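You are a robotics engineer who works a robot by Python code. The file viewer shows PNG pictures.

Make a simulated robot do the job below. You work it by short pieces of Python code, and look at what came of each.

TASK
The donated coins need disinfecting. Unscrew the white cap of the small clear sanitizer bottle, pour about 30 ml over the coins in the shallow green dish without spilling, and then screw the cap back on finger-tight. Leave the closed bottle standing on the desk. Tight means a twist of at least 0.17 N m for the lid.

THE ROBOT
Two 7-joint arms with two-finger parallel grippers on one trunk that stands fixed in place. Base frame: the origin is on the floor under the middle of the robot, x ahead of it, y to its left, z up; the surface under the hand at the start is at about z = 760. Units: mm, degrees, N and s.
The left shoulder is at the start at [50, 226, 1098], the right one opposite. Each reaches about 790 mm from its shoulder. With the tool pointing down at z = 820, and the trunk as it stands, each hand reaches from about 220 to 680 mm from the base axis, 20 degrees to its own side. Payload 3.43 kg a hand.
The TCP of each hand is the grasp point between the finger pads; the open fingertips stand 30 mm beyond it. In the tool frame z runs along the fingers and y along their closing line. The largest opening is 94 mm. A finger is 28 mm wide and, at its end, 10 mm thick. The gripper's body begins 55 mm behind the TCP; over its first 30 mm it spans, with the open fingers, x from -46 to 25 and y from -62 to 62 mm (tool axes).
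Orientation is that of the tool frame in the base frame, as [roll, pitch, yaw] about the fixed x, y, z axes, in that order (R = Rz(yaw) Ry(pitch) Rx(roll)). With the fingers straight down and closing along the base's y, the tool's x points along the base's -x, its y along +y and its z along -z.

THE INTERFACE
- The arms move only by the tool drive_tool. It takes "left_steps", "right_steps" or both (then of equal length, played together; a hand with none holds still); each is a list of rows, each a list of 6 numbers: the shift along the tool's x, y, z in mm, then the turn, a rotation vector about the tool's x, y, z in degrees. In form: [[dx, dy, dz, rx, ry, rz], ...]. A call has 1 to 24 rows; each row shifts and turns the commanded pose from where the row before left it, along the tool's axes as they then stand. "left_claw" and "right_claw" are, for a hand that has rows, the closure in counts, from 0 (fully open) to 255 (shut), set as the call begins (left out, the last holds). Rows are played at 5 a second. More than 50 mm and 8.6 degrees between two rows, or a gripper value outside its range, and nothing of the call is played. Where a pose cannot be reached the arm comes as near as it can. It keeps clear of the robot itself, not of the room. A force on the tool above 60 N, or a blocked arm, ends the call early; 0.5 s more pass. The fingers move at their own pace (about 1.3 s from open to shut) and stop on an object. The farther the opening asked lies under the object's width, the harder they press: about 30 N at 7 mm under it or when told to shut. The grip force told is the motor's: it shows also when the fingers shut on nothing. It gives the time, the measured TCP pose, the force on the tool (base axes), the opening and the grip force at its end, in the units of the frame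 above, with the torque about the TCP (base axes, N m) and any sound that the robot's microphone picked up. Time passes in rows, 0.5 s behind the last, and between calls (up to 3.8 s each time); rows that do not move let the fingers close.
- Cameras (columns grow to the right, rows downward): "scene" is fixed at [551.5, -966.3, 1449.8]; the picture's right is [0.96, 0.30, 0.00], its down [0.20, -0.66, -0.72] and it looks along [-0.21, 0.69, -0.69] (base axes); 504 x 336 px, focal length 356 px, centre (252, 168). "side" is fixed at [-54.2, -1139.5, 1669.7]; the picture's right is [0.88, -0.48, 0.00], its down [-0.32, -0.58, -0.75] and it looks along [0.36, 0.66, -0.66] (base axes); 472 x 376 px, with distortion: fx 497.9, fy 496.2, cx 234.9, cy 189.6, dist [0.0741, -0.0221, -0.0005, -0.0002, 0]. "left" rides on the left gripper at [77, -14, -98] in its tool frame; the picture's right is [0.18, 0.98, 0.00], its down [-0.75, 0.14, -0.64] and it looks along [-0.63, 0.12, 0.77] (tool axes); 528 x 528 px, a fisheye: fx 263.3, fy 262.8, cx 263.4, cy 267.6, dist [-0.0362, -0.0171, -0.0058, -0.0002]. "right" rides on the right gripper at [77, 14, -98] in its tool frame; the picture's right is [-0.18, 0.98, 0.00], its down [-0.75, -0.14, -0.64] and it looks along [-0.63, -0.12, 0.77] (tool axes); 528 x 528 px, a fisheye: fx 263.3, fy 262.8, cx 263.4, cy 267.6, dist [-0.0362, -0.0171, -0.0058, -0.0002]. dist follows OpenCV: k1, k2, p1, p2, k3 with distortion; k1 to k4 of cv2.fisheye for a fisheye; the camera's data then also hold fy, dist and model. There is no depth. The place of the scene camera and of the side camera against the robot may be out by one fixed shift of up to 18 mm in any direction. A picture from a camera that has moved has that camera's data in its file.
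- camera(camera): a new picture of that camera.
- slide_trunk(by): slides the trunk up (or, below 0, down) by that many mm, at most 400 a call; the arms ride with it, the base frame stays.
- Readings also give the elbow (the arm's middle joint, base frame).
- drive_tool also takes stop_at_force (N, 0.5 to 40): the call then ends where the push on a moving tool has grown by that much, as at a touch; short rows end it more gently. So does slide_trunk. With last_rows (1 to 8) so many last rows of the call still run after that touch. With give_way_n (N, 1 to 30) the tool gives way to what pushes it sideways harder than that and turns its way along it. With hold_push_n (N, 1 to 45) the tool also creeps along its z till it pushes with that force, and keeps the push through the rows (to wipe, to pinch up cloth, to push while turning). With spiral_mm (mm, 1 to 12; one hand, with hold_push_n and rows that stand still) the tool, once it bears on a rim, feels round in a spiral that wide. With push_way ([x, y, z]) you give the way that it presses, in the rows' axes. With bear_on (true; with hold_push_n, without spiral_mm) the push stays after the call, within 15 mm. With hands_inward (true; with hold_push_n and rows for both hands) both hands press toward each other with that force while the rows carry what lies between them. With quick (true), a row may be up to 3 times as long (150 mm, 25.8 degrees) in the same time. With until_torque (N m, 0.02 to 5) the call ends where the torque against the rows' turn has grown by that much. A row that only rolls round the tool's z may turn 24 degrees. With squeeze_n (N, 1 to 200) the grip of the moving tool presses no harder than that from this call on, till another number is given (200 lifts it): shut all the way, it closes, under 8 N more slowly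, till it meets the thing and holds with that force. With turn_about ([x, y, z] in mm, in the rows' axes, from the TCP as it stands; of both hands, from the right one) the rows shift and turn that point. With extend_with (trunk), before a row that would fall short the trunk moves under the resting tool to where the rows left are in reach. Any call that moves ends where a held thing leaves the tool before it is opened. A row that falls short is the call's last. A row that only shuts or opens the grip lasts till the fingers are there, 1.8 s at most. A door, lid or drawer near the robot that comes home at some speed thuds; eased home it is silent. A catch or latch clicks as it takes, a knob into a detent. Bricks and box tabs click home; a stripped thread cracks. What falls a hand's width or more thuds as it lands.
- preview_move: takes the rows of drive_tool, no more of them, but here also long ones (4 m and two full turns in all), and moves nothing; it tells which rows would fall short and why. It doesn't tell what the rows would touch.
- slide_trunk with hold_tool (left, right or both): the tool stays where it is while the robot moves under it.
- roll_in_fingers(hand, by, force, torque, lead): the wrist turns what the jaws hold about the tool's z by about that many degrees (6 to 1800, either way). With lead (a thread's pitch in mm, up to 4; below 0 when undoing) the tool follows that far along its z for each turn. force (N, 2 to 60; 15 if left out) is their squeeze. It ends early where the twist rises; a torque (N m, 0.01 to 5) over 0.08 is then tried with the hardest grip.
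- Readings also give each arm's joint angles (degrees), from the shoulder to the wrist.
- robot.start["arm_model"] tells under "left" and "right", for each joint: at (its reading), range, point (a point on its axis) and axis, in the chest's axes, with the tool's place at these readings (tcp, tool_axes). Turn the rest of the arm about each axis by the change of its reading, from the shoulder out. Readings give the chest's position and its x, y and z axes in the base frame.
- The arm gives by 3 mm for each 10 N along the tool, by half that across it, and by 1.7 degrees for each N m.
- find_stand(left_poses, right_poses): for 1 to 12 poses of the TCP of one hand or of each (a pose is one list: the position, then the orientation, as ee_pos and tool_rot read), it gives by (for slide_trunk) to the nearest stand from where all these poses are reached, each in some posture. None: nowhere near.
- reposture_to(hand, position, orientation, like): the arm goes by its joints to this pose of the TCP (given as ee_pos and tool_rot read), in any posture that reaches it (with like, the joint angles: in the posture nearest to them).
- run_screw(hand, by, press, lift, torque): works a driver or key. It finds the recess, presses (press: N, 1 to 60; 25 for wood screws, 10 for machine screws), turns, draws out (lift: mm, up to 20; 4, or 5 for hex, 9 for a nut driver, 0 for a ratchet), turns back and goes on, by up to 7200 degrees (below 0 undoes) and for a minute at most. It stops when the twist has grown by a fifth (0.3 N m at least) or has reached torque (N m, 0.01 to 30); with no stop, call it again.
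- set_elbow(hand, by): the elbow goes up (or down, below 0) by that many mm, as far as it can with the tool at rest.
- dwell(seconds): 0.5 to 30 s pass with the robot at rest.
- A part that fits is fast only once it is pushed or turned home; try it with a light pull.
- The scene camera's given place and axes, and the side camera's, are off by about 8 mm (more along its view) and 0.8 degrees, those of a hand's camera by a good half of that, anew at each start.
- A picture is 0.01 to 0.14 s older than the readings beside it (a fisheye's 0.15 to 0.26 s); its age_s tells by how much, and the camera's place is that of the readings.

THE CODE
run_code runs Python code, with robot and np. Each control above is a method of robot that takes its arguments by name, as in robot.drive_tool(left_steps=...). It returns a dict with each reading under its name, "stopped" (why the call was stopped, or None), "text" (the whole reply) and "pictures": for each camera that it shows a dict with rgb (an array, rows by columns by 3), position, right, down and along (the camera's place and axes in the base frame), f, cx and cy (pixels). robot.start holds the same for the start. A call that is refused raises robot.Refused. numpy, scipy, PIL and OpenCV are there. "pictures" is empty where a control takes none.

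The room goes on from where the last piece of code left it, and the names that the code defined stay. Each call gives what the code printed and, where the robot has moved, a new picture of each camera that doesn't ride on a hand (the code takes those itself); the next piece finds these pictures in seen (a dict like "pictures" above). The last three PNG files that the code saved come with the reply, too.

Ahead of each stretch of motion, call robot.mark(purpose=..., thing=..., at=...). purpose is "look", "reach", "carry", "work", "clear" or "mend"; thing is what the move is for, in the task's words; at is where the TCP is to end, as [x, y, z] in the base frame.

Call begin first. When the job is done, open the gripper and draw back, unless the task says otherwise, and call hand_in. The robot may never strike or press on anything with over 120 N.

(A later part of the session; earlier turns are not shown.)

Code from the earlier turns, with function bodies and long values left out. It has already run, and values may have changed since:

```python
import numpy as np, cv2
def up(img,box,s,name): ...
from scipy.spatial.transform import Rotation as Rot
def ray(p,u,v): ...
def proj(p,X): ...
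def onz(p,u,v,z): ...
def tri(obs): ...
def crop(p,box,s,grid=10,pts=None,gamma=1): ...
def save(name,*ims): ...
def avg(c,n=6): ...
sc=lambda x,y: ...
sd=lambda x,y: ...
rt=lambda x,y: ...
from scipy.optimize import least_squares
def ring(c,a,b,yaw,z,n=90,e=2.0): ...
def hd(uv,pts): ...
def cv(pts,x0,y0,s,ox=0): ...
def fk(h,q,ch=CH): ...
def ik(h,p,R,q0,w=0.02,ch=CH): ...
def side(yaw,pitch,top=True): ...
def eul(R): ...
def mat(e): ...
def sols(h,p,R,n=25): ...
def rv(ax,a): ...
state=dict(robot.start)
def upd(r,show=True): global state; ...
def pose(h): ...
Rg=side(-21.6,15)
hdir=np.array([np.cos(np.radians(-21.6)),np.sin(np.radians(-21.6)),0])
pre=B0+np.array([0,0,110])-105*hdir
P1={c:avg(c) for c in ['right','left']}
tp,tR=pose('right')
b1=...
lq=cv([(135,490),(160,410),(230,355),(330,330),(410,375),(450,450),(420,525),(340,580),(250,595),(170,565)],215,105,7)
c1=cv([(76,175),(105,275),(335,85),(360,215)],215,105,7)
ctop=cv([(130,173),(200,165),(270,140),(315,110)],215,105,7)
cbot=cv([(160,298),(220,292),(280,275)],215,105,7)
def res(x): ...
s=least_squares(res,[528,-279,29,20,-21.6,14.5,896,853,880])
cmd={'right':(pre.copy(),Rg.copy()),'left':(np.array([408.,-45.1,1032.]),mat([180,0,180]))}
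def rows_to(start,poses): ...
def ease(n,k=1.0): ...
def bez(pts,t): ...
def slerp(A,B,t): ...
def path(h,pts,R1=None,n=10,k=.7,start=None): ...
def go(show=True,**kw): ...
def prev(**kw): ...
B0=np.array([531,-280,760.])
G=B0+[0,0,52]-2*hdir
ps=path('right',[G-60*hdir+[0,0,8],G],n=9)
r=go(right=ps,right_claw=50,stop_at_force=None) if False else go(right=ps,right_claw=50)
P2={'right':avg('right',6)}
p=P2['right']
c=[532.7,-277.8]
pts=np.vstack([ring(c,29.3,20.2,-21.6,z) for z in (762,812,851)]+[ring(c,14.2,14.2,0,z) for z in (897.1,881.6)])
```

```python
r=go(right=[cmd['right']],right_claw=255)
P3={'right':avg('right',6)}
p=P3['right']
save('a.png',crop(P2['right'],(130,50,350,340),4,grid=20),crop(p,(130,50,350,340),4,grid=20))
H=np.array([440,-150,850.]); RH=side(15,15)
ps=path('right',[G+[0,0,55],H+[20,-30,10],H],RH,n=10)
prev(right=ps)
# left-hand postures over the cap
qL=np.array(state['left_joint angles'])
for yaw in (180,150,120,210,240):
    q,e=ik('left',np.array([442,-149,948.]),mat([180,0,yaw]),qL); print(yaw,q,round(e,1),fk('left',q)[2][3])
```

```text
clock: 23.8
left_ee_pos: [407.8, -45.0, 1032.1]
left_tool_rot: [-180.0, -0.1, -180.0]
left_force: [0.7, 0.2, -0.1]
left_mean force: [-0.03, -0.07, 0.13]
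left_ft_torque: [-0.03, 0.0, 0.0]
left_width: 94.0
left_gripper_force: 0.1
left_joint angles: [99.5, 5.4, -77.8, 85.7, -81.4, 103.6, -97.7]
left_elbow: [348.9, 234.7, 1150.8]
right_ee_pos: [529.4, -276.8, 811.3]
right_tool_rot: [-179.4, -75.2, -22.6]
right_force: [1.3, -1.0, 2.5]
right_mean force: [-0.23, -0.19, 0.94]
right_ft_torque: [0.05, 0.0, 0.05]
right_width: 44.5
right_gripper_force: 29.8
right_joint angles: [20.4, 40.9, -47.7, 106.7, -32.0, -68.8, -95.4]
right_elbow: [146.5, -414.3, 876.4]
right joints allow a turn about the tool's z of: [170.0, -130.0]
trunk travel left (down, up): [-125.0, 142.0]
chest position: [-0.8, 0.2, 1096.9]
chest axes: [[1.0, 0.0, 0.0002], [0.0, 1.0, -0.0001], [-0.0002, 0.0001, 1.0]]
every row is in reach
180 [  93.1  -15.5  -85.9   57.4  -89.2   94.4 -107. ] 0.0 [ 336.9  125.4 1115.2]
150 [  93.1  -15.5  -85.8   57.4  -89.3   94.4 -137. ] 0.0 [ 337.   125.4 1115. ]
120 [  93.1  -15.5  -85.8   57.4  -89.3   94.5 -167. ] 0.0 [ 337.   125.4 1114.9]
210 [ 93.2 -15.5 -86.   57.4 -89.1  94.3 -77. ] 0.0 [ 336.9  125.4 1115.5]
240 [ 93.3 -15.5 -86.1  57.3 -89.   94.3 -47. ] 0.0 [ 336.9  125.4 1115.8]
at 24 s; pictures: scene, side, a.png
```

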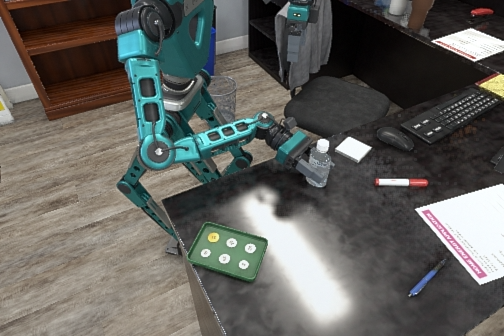

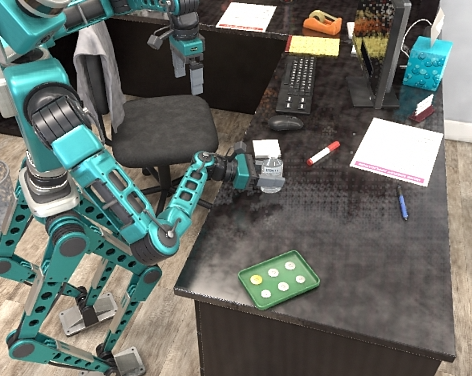

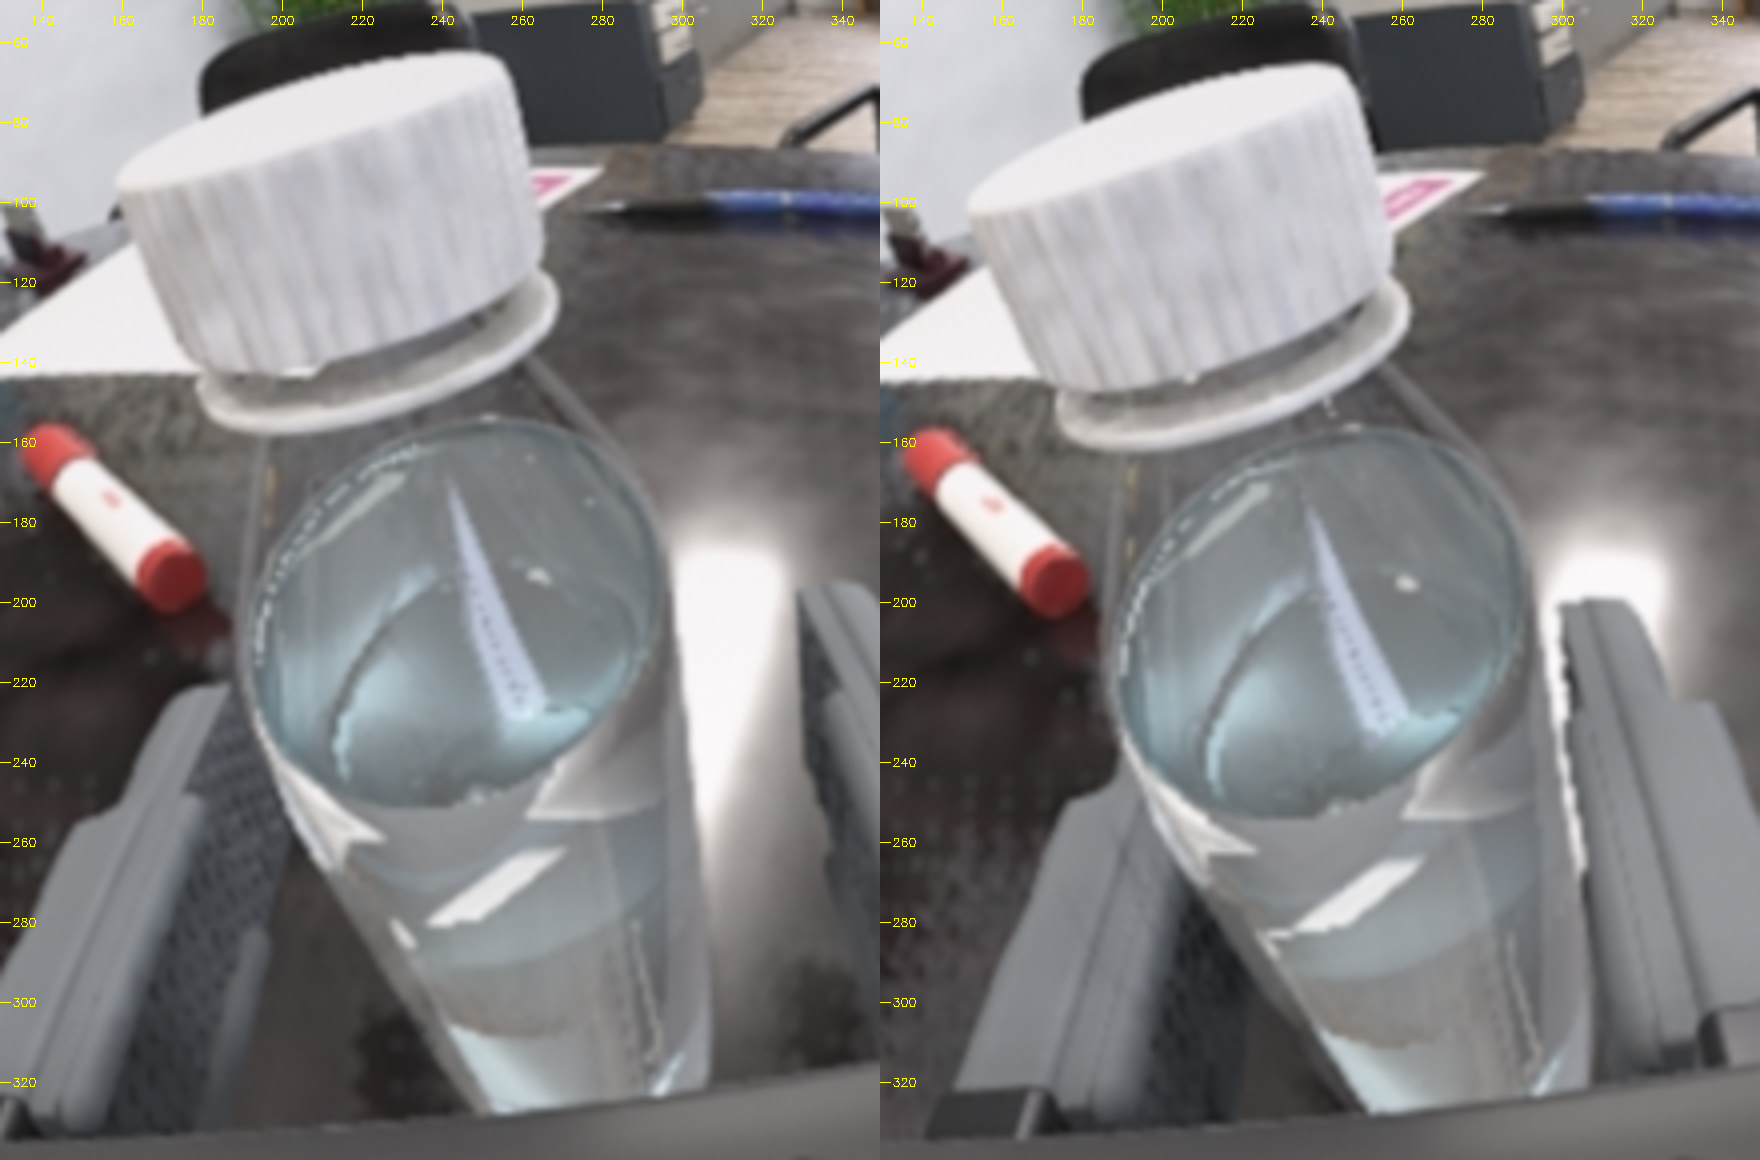

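```python
RL0=mat([180,0,125])
hold_dir=np.array([np.cos(np.radians(15)),np.sin(np.radians(15)),0])
capxy=H+3*hold_dir
psR=path('right',[G+[0,0,60],H+[25,-40,5],H],RH,n=12)
psL=path('left',[np.array([capxy[0],capxy[1]+2,1005])],RL0,n=12,k=.5)
prev(left=psL,right=psR)
robot.mark(purpose='carry',thing='sanitizer bottle',at=H.tolist())
r=go(left=psL,right=psR,left_claw=120)
P4={c:avg(c,6) for c in ['left','right','scene','side']}
save('a.png',crop(P4['left'],(0,0,528,528),2,grid=50),crop(P4['right'],(0,0,528,528),2,grid=50))
save('b.png',crop(P4['scene'],(220,10,340,160),6,grid=20),crop(P4['side'],(150,10,280,170),6,grid=20))
```

```text
every row is in reach
clock: 26.7
left_ee_pos: [441.7, -147.7, 1005.2]
left_tool_rot: [-179.8, -0.1, 125.1]
left_force: [-0.3, 0.4, 0.3]
left_ft_torque: [-0.03, -0.04, 0.0]
left_width: 49.5
left_gripper_force: 0.0
left_joint angles: [99.5, -16.3, -82.7, 54.0, -85.0, 99.1, -163.5]
left_elbow: [330.4, 120.6, 1146.8]
right_ee_pos: [443.1, -151.4, 855.1]
right_tool_rot: [171.8, -76.1, 22.7]
right_force: [2.7, -3.6, 10.6]
right_ft_torque: [-0.65, -0.55, -0.03]
right_width: 44.4
right_gripper_force: 29.3
right_joint angles: [17.1, 51.6, -55.8, 129.1, -29.5, -50.8, -105.2]
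right_elbow: [116.9, -452.0, 910.4]
left joints allow a turn about the tool's z of: [0.0, -340.0]
right joints allow a turn about the tool's z of: [200.0, -120.0]
trunk travel left (down, up): [-125.0, 142.0]
chest position: [-0.5, 0.7, 1098.0]
chest axes: [[1.0, 0.0, 0.0006], [0.0, 1.0, 0.0001], [-0.0006, -0.0001, 1.0]]
at 27 s; pictures: scene, side, b.png
```

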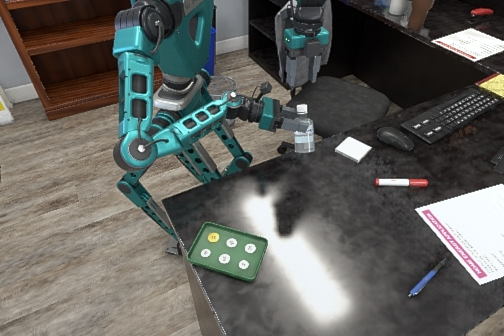

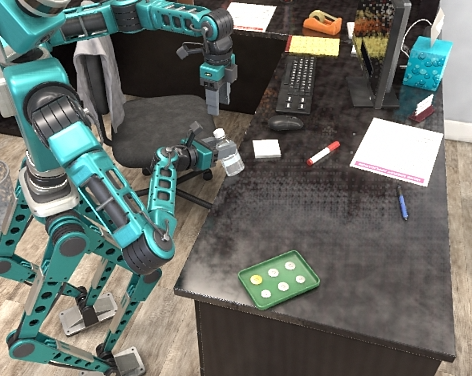

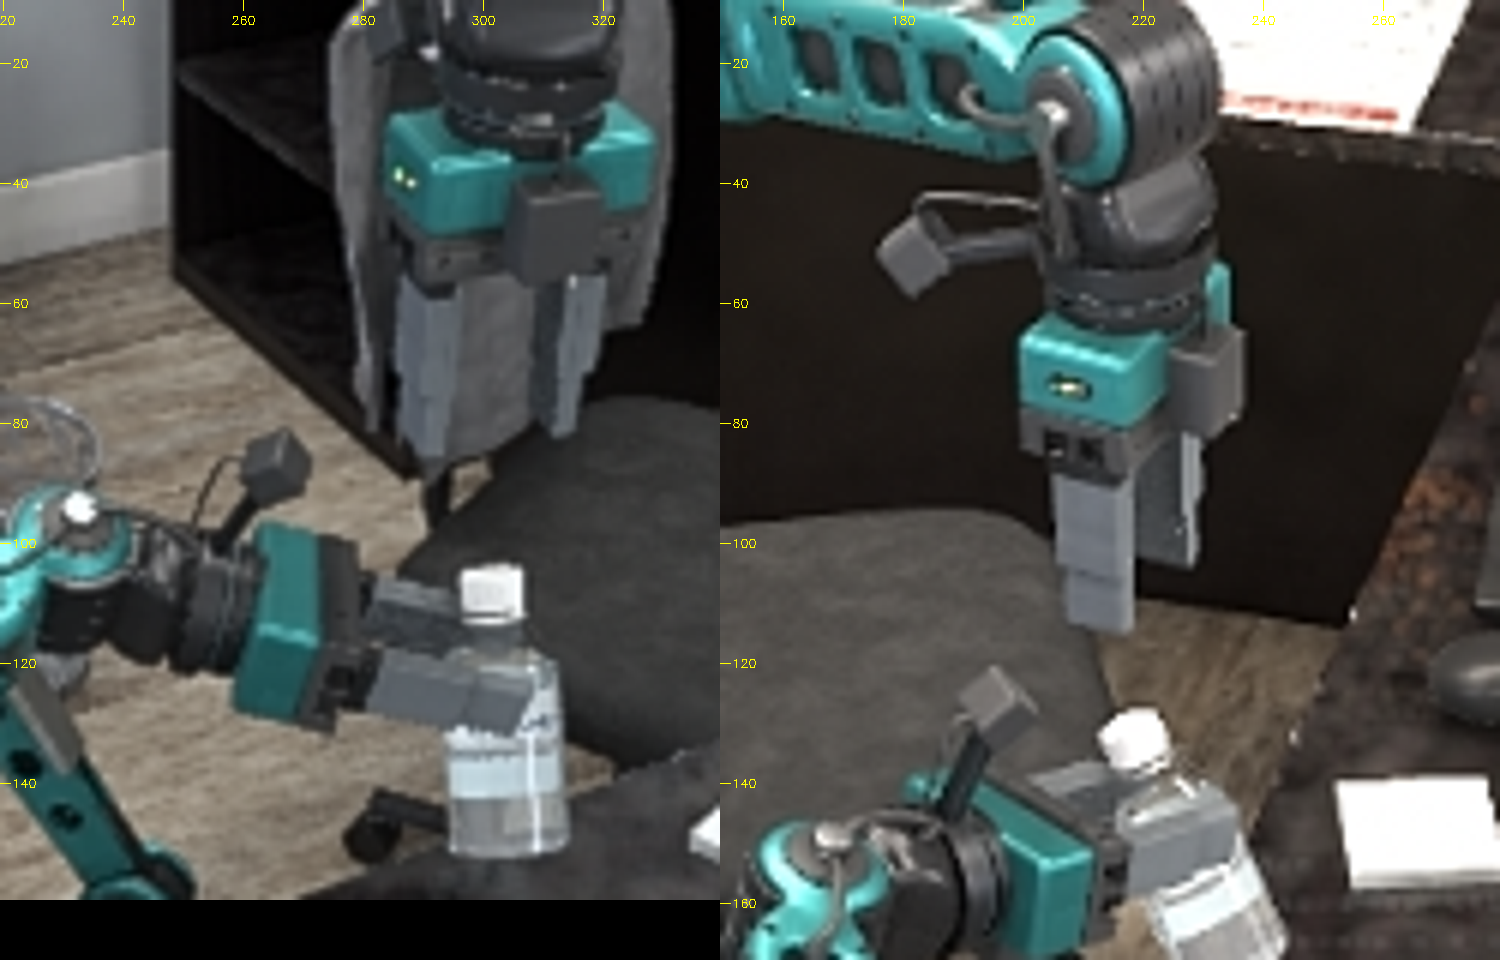

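```python
save('a.png',crop(P4['right'],(0,0,528,528),2,grid=50))
save('b.png',crop(P4['left'],(0,0,528,528),2,grid=50))
save('c.png',crop(P4['scene'],(265,90,335,170),10,grid=10),crop(P4['side'],(195,115,265,195),10,grid=10))
```

```text
at 27 s; pictures: a.png, b.png, c.png
```

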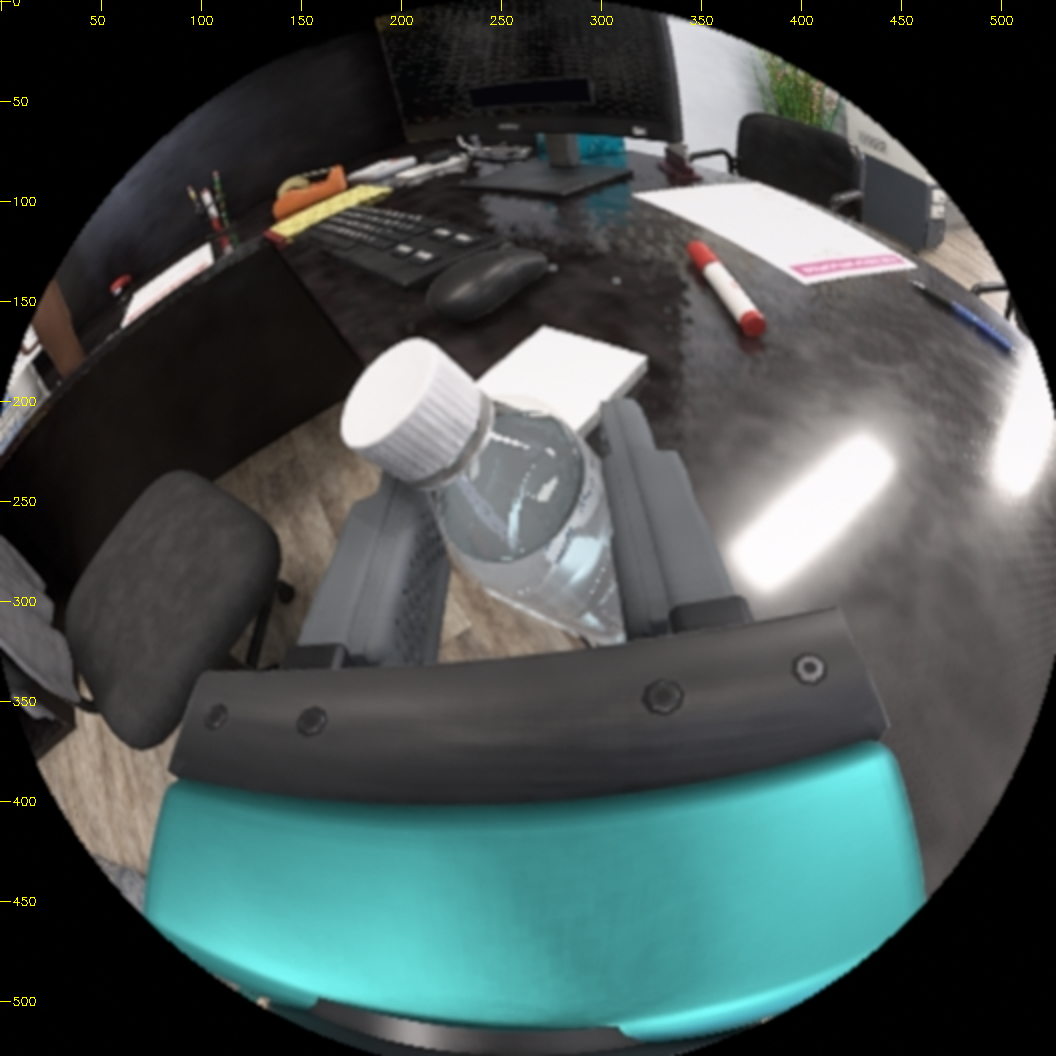

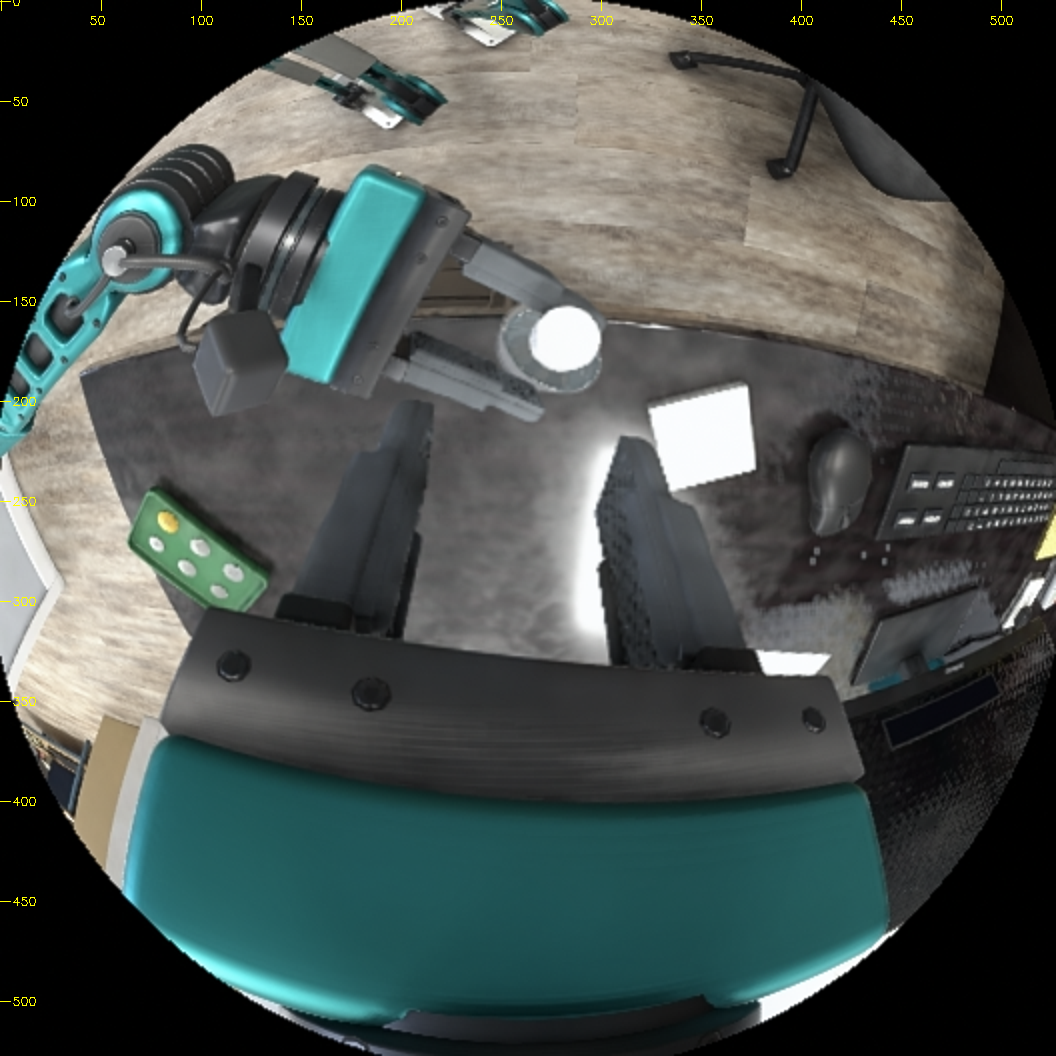

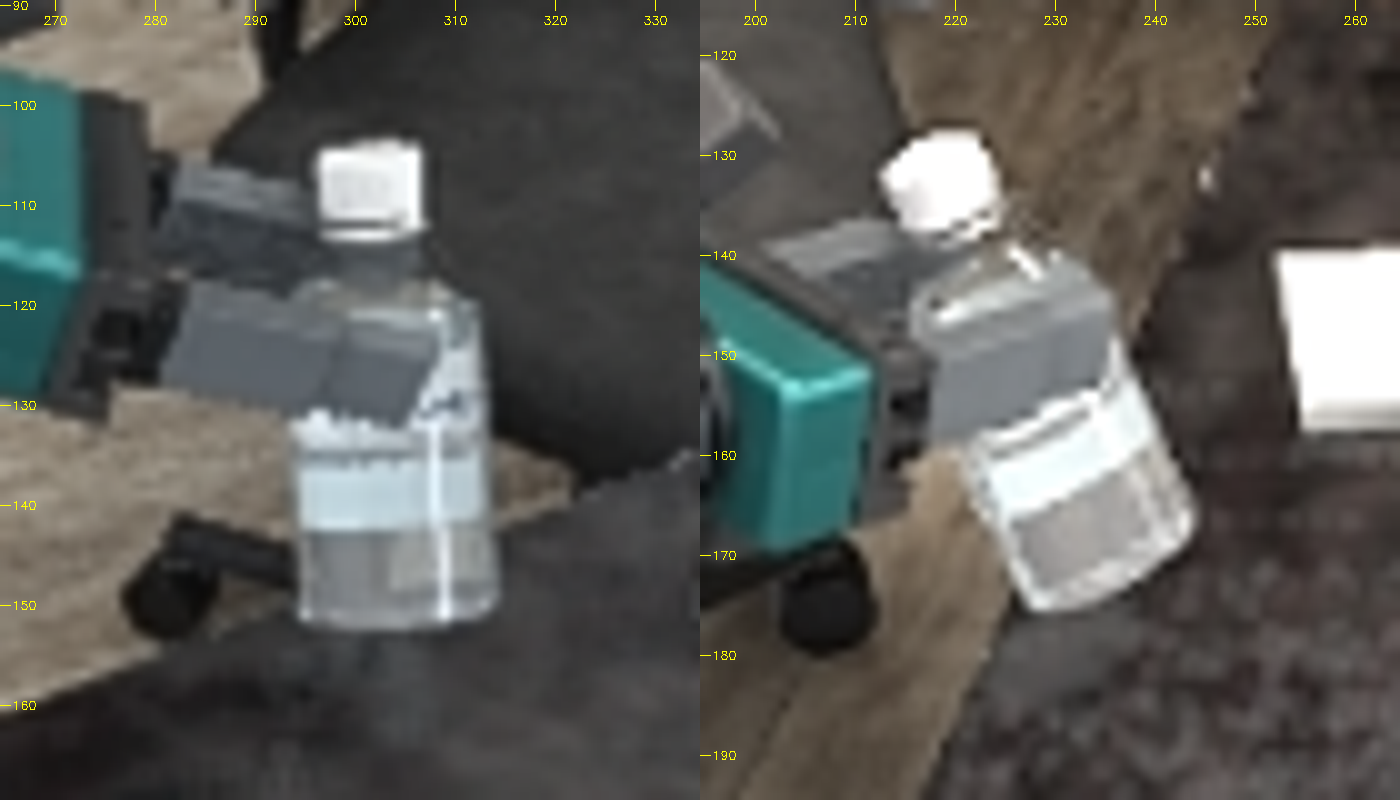

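```python
tp,tR=pose('right')
ct,e=tri([(P4['right'],195.5,195.5),(P4['left'],282.5,168),(P4['scene'],301.5,105),(P4['side'],218,130)]);print('cap',ct,e, tR.T@(ct-tp))
ct,e=tri([(P4['right'],195.5,195.5),(P4['left'],282.5,168)]);print('cap',ct,e, tR.T@(ct-tp))
bs,e=tri([(P4['scene'],304.5,151),(P4['side'],236,170.5)]);print('base',bs,e,tR.T@(bs-tp))
print(np.linalg.norm(ct-bs),(ct-bs)/np.linalg.norm(ct-bs)*100)
save('a.png',crop(P4['right'],(140,155,380,340),6,grid=20))
save('b.png',crop(P4['left'],(190,100,320,220),9,grid=10,gamma=.8))
# earlier picture, right after the grip, with the nominal pad planes
p=P3['right']; tp3,tR3=np.array([529.4,-276.8,811.3]),mat([-179.4,-75.2,-22.6])
pts=[tp3+tR3@np.array([x,y,z]) for x in(-14,14) for y in (-22.25,22.25) for z in np.arange(-30,31,2.)]
save('c.png',crop(p,(140,170,380,340),6,grid=20,pts=proj(p,np.array(pts))))
```

```text
cap [ 441.8 -130.6  895.2] [1.1, 3.5, 5.6, 4.8] [ 40.5 -19.1  -5.8]
cap [ 444.6 -128.4  893.2] [1.0, 1.0] [ 39.4 -20.6  -2.2]
base [ 468.  -192.6  786. ] [1.8, 1.8] [-65.3  43.8  30. ]
127.07273256351674 [-18.5  50.5  84.3]
at 27 s; pictures: a.png, b.png, c.png
```

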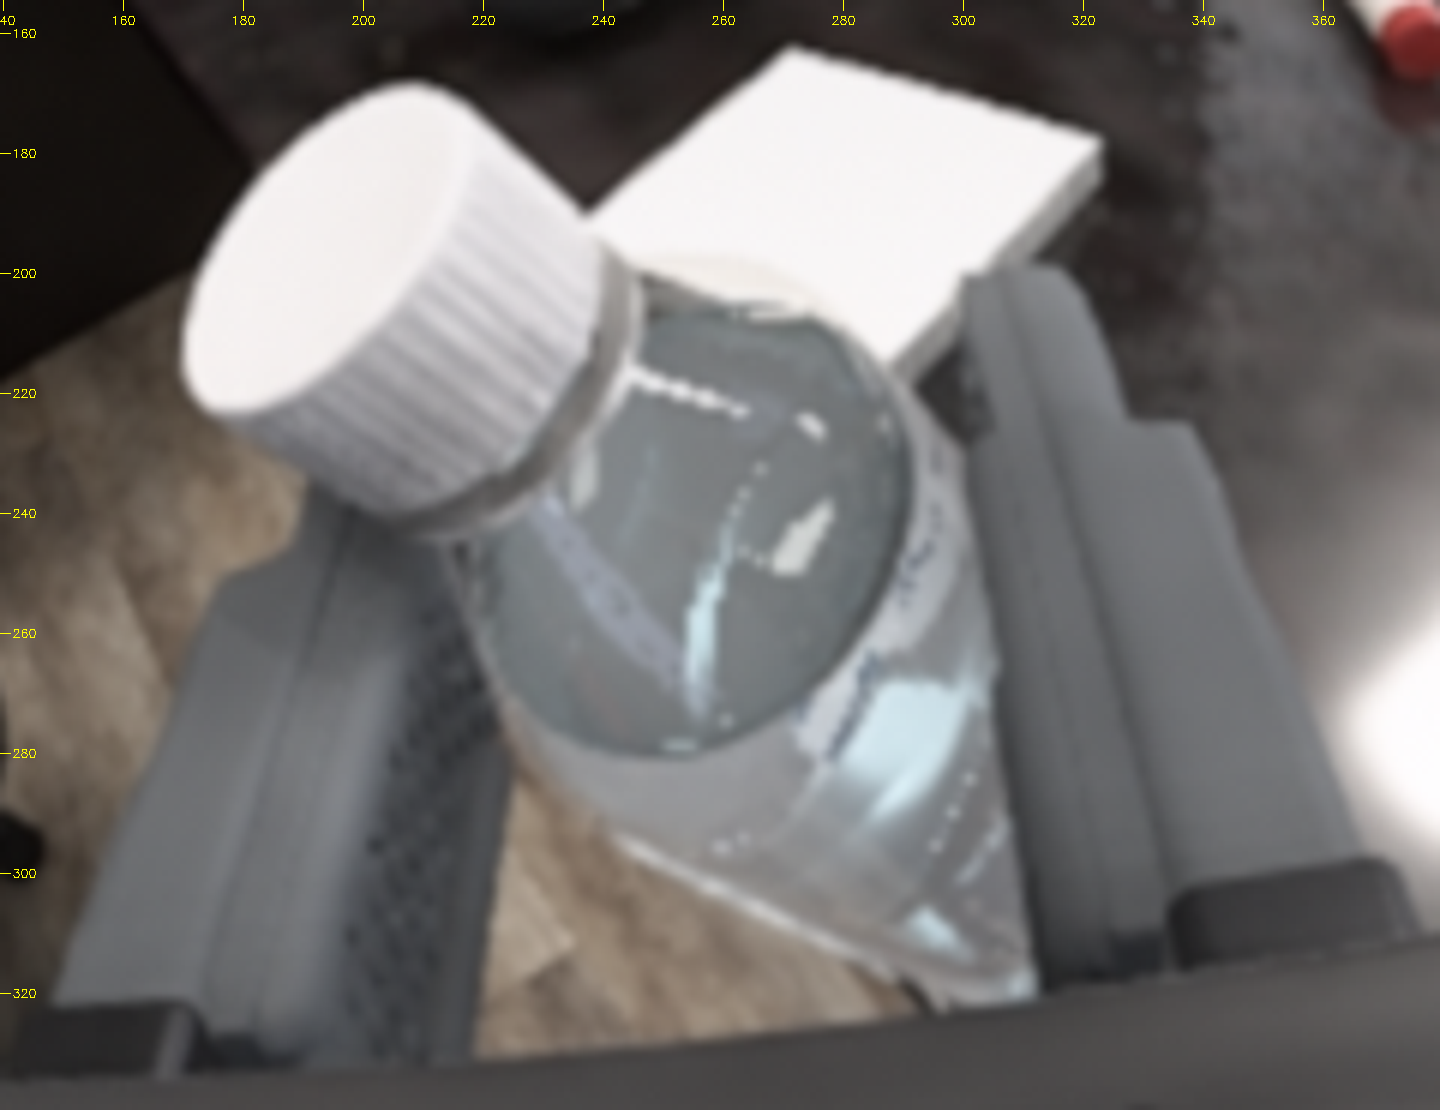

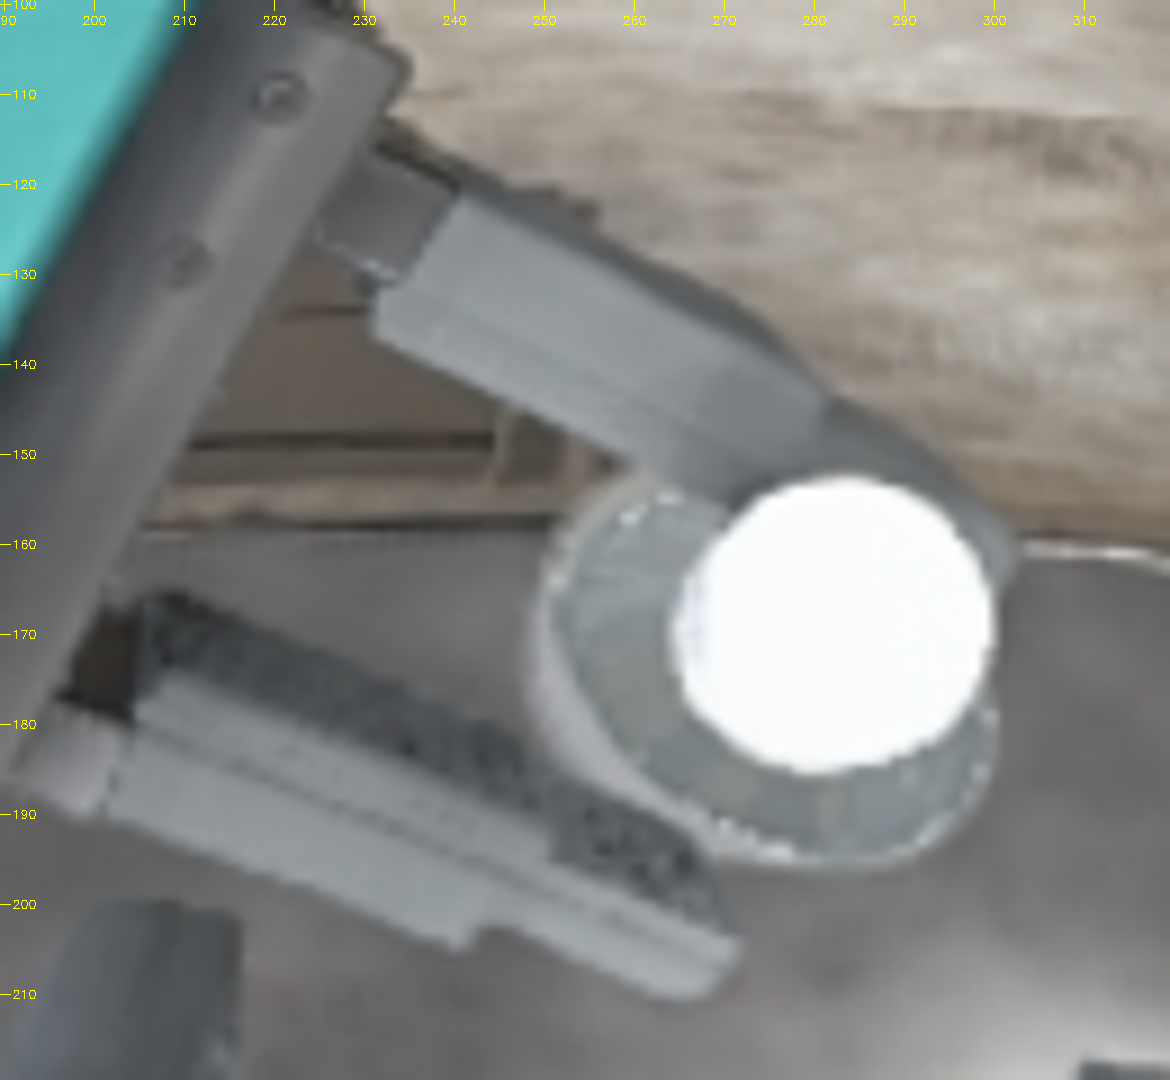

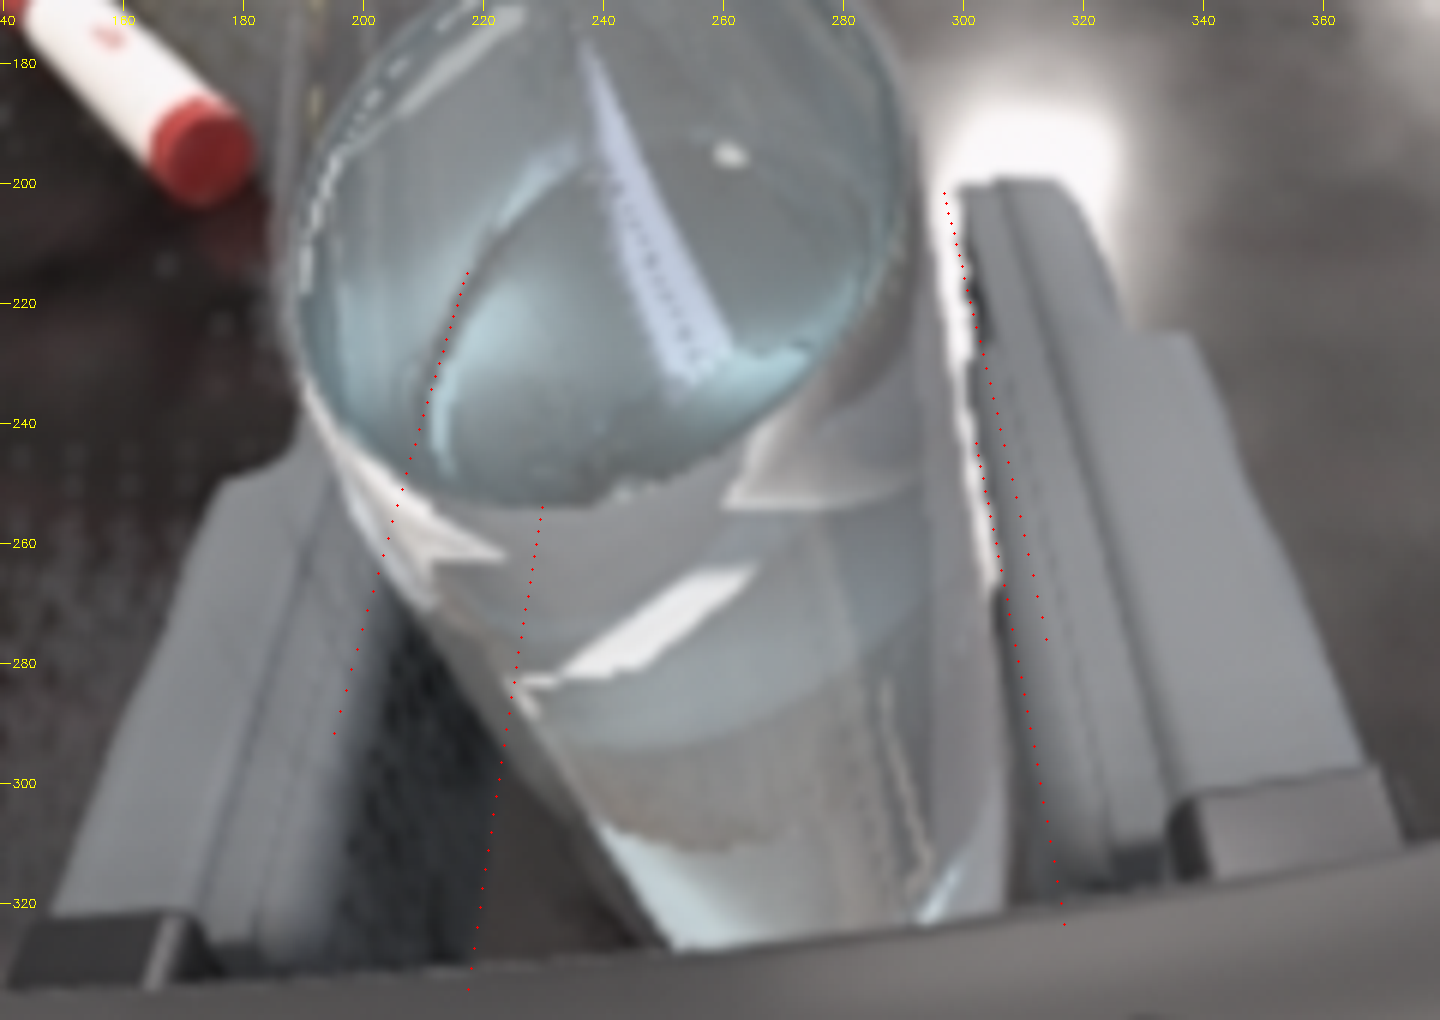

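```python
A_,B_=29.3,20.2
def bpts(T,R,parts):
    return np.vstack([ring([0,0],a,b,0,z) for a,b,z in parts])@R.T+T
BODY=[(A_-1,B_-1,0),(A_,B_,2),(A_,B_,93)]; CAP=[(14.2,14.2,137.3),(14.2,14.2,121.8)]
rc_top=cv([(183,350),(200,270),(260,180),(340,110),(410,84),(460,100),(470,150),(430,240),(350,340),(280,400),(220,413),(190,385)],140,155,6)
rc_cap=cv([(520,155),(590,215),(280,450),(350,508)],140,155,6)
rc_body=cv([(520,770),(610,840),(750,905),(900,975),(920,390),(965,460),(830,310)],140,155,6)
lc_top=cv([(700,560),(760,498),(850,477),(940,515),(993,600),(980,690),(900,755),(810,773),(730,740)],190,100,9)
lc_body=cv([(620,478),(560,535),(527,640),(545,730),(600,795),(750,862),(850,870),(950,835),(997,745)],190,100,9)
sc_body=cv([(293,440),(300,600),(330,625),(400,630),(470,620),(498,595),(490,420),(482,320)],265,90,10)
sd_body=cv([(965,450),(1020,590),(1050,610),(1120,595),(1185,555),(1195,520),(1150,410),(1115,320)],195,115,10,700)
sc_cap=cv([(316,155),(370,140),(422,150),(318,210),(424,200)],265,90,10)
sd_cap=cv([(882,175),(915,138),(960,128),(985,145),(900,215)],195,115,10,700)
def res(x):
    T=x[:3];R=Rot.from_rotvec(x[3:6]).as_matrix(); dl=x[6:9]; r=[]
    r+=list(hd(proj(P4['right'],bpts(T,R,CAP[:1])),rc_top))+list(hd(proj(P4['right'],bpts(T,R,CAP)),rc_cap))+list(hd(proj(P4['right'],bpts(T,R,BODY)),rc_body))
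    r+=list(hd(proj(P4['left'],bpts(T+dl,R,CAP[:1])),lc_top))+list(hd(proj(P4['left'],bpts(T+dl,R,BODY)),lc_body))
    for n,d,b,c in(('scene',[-13.5,6.4,0],sc_body,sc_cap),('side',[-3.5,-2.5,0],sd_body,sd_cap)):
        r+=list(hd(proj(P4[n],bpts(T+d,R,BODY)),b))+list(hd(proj(P4[n],bpts(T+d,R,CAP)),c))
    r+=list(dl*.3)
    return np.array(r)
s=least_squares(res,[470,-172,768,-.33,-.2,.1,0,0,0],x_scale=[1,1,1,.01,.01,.01,1,1,1])
T4=s.x[:3];R4=Rot.from_rotvec(s.x[3:6]).as_matrix()
print(s.x,np.std(s.fun)); print('axis',R4[:,2]*100,'tilt',np.degrees(np.arccos(R4[2,2])),'major',R4[:,0]*100,'lowest',bpts(T4,R4,BODY)[bpts(T4,R4,BODY)[:,2].argmin()])
print('in tool: base',tR.T@(T4-tp),'axis',tR.T@R4[:,2]*100,'major',tR.T@R4[:,0]*100)
ALL=BODY+CAP+[(12.5,12.5,116),(14.7,14.7,118)]
save('a.png',crop(P4['right'],(140,155,380,340),4,grid=20,pts=proj(P4['right'],bpts(T4,R4,ALL))),crop(P4['left'],(220,120,320,220),7,pts=proj(P4['left'],bpts(T4+s.x[6:],R4,ALL))))
prof=[(A_,B_,z) for z in np.arange(0,93.1,1)]+[(A_+(12.5-A_)*t,B_+(12.5-B_)*t,93+22*t) for t in np.linspace(0,1,22)]+[(14.7,14.7,118)]+[(14.2,14.2,z) for z in range(122,138)]
Q=(bpts(T4,R4,prof)-tp)@tR
for x0 in (-12,0,12):
    for z0,z1 in((-30,10),(10,30)):
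        m=(abs(Q[:,0]-x0)<2)&(Q[:,2]>z0)&(Q[:,2]<z1); print(x0,z0,z1,Q[m,1].min().round(1),Q[m,1].max().round(1))
```

```text
[ 480.  -171.9  766.1   -0.4   -0.2    0.1   -0.9   -6.3   -1.2] 0.7099435797907795
axis [-23.4  35.3  90.6] tilt 25.02186237191565 major [97.2 10.6 20.9] lowest [ 461.2 -160.6  756.8]
in tool: base [-80.2  26.1  51. ] axis [ 86.1 -36.9 -35.1] major [42.8 15.2 89.1]
-12 -30 10 -26.1 13.6
-12 10 30 -27.0 20.4
0 -30 10 -26.8 11.1
0 10 30 -27.5 15.6
12 -30 10 -27.8 5.1
12 10 30 -27.9 10.4
at 27 s; pictures: a.png
```

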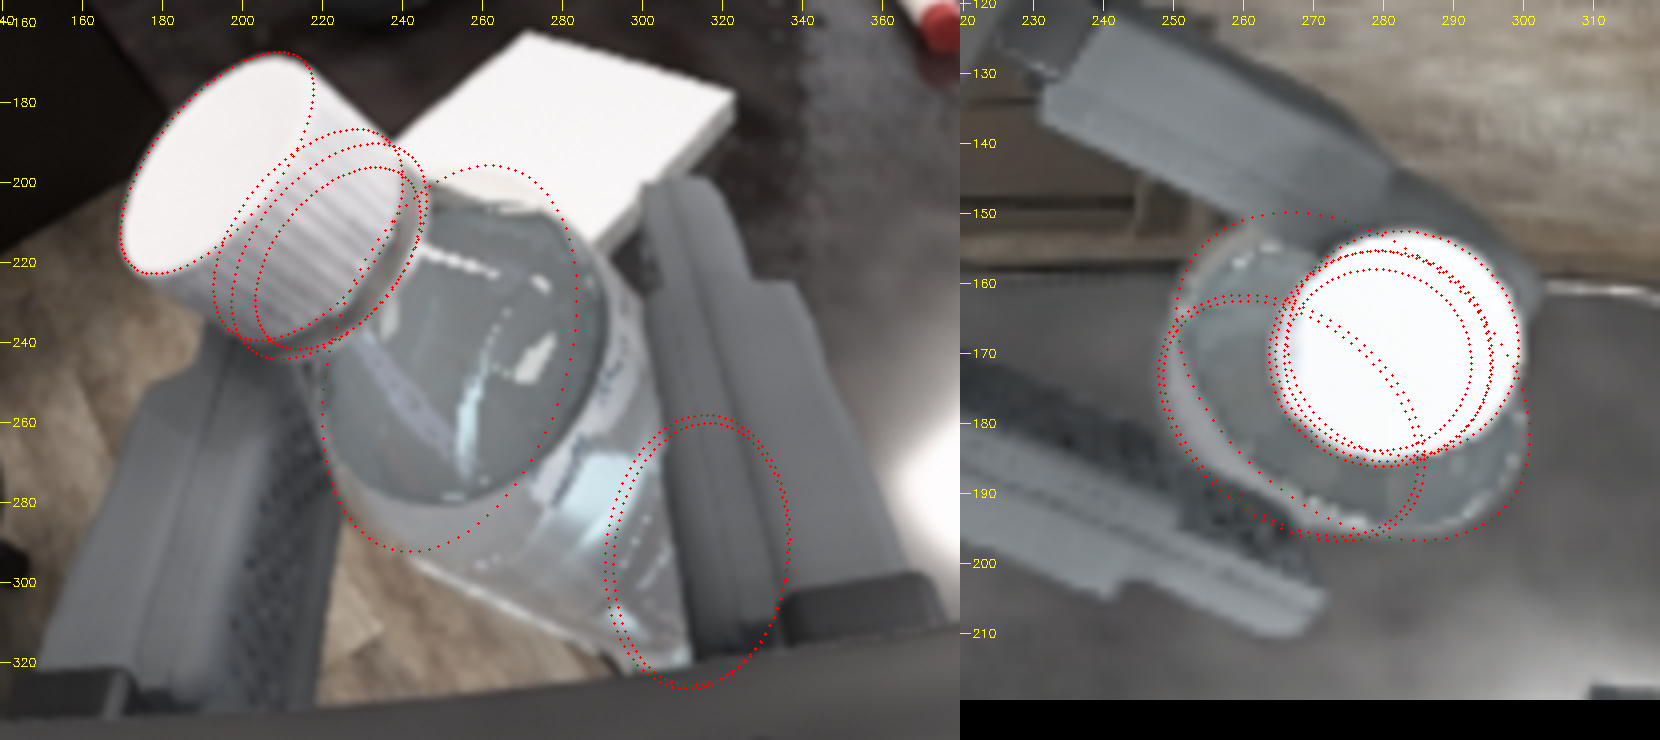

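```python
for u,v in [(215,159),(245,158),(305,160.5),(318,161.5)]:
    e=onz(P4['left'],u,v,760); print(e, e[0]-e[1])
print('pad',[onz(P4['right'],u,v,768).round(0) for u,v in [(272,163),(323,179)]],[onz(P4['left'],u,v,768).round(0) for u,v in [(325,204),(373,191),(378,235),(338,245)]])
r=upd(robot.dwell(seconds=2))
p=avg('right',3); save('a.png',crop(P4['right'],(140,155,380,340),3,grid=20),crop(p,(140,155,380,340),3,grid=20))
```

```text
[ 408.8 -207.2  760. ] 615.9611260958122
[ 437.4 -178.2  760. ] 615.6146301438489
[ 495.3 -122.4  760. ] 617.7486421285287
[ 508.2 -109.8  760. ] 618.0276639409703
pad [array([ 669., -100.,  768.]), array([ 634., -169.,  768.])] [array([ 562., -143.,  768.]), array([593., -73., 768.]), array([ 666., -108.,  768.]), array([ 636., -171.,  768.])]
clock: 28.7
left_ee_pos: [442.7, -147.5, 1006.6]
left_tool_rot: [-179.8, 0.0, 125.2]
left_force: [-0.3, 0.1, -0.2]
left_mean force: [-0.02, 0.2, -0.16]
left_ft_torque: [-0.01, -0.01, 0.01]
left_width: 49.5
left_gripper_force: 0.1
left_joint angles: [99.5, -16.2, -82.7, 54.3, -85.0, 99.0, -163.3]
left_elbow: [332.5, 121.2, 1148.2]
right_ee_pos: [442.9, -151.0, 855.1]
right_tool_rot: [171.9, -76.1, 22.6]
right_force: [2.2, -4.8, 11.6]
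right_mean force: [2.45, -4.76, 11.03]
right_ft_torque: [-0.61, -0.49, -0.06]
right_width: 44.4
right_gripper_force: 29.7
right_joint angles: [17.1, 51.6, -55.9, 129.1, -29.5, -50.8, -105.2]
right_elbow: [120.8, -453.1, 908.4]
trunk travel left (down, up): [-125.0, 142.0]
chest position: [-0.5, 0.8, 1097.9]
chest axes: [[1.0, 0.0, 0.0007], [0.0, 1.0, 0.0], [-0.0007, 0.0, 1.0]]
at 29 s; pictures: scene, side, a.png
```

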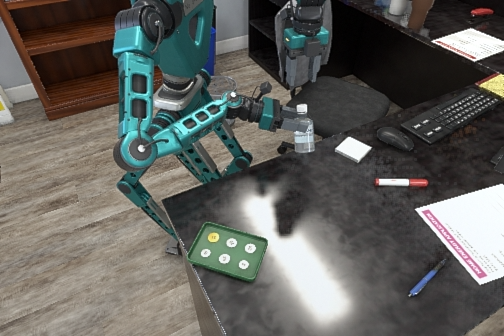

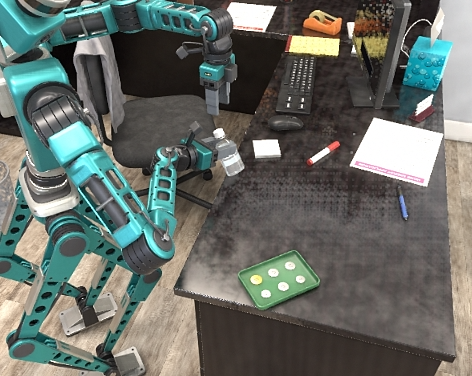

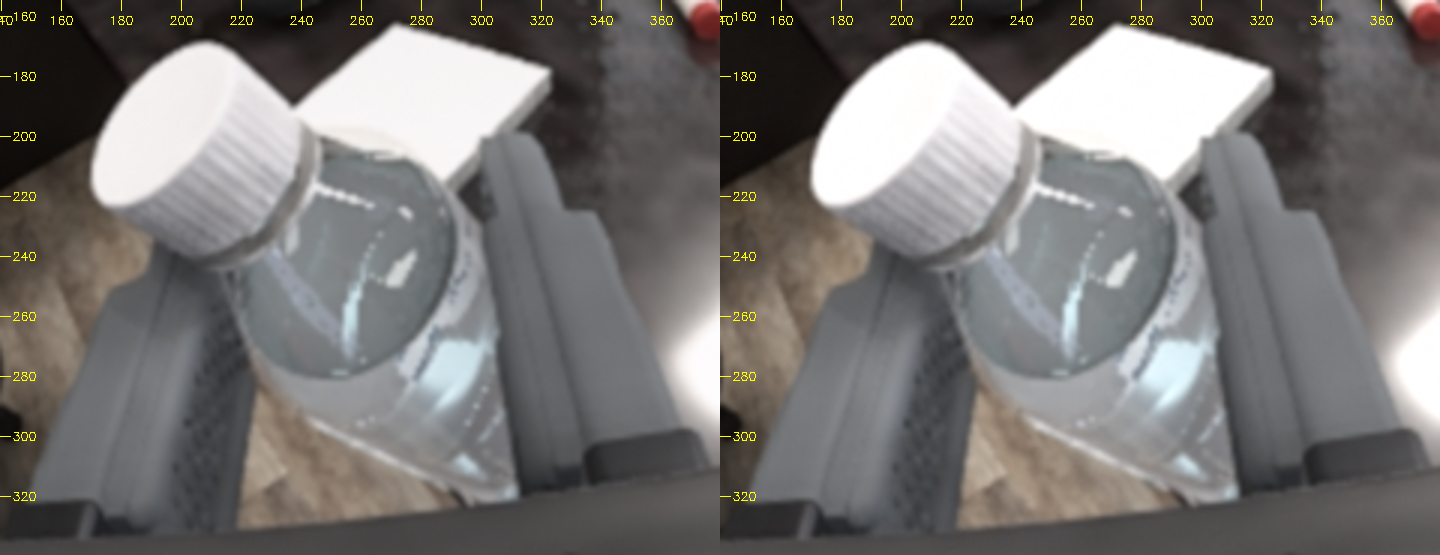

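```python
robot.mark(purpose='mend',thing='sanitizer bottle',at=[452,-166,855])
ps=path('right',[H+[12,-16,5]],n=5,k=.5)
r=go(right=ps+[ps[-1]]*2,right_claw=255)
P5={c:avg(c,4) for c in ['left','right']}
save('a.png',crop(P5['right'],(140,120,380,340),4,grid=20),crop(P5['left'],(190,100,330,240),5,grid=10))
```

```text
clock: 30.3
left_ee_pos: [442.7, -147.2, 1006.8]
left_tool_rot: [-179.8, 0.0, 125.2]
left_force: [-0.2, 1.0, -0.1]
left_mean force: [-0.3, -0.2, -0.18]
left_ft_torque: [0.03, 0.0, 0.04]
left_width: 49.5
left_gripper_force: 0.1
left_joint angles: [99.5, -16.2, -82.7, 54.3, -85.0, 99.1, -163.3]
left_elbow: [332.5, 121.2, 1148.2]
right_ee_pos: [451.7, -163.7, 859.2]
right_tool_rot: [-177.0, -75.9, 12.5]
right_force: [-0.2, 3.2, 9.1]
right_mean force: [-0.62, 2.55, 7.87]
right_ft_torque: [0.28, -0.09, 0.07]
right_width: 42.0
right_gripper_force: 29.2
right_joint angles: [17.9, 54.4, -54.0, 128.4, -26.1, -46.9, -102.4]
right_elbow: [119.0, -460.8, 922.1]
right joints allow a turn about the tool's z of: [210.0, -120.0]
trunk travel left (down, up): [-125.0, 142.0]
chest position: [-0.5, 1.2, 1098.0]
chest axes: [[1.0, 0.0, 0.0007], [0.0, 1.0, -0.0004], [-0.0007, 0.0004, 1.0]]
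at 30 s; pictures: scene, side, a.png
```

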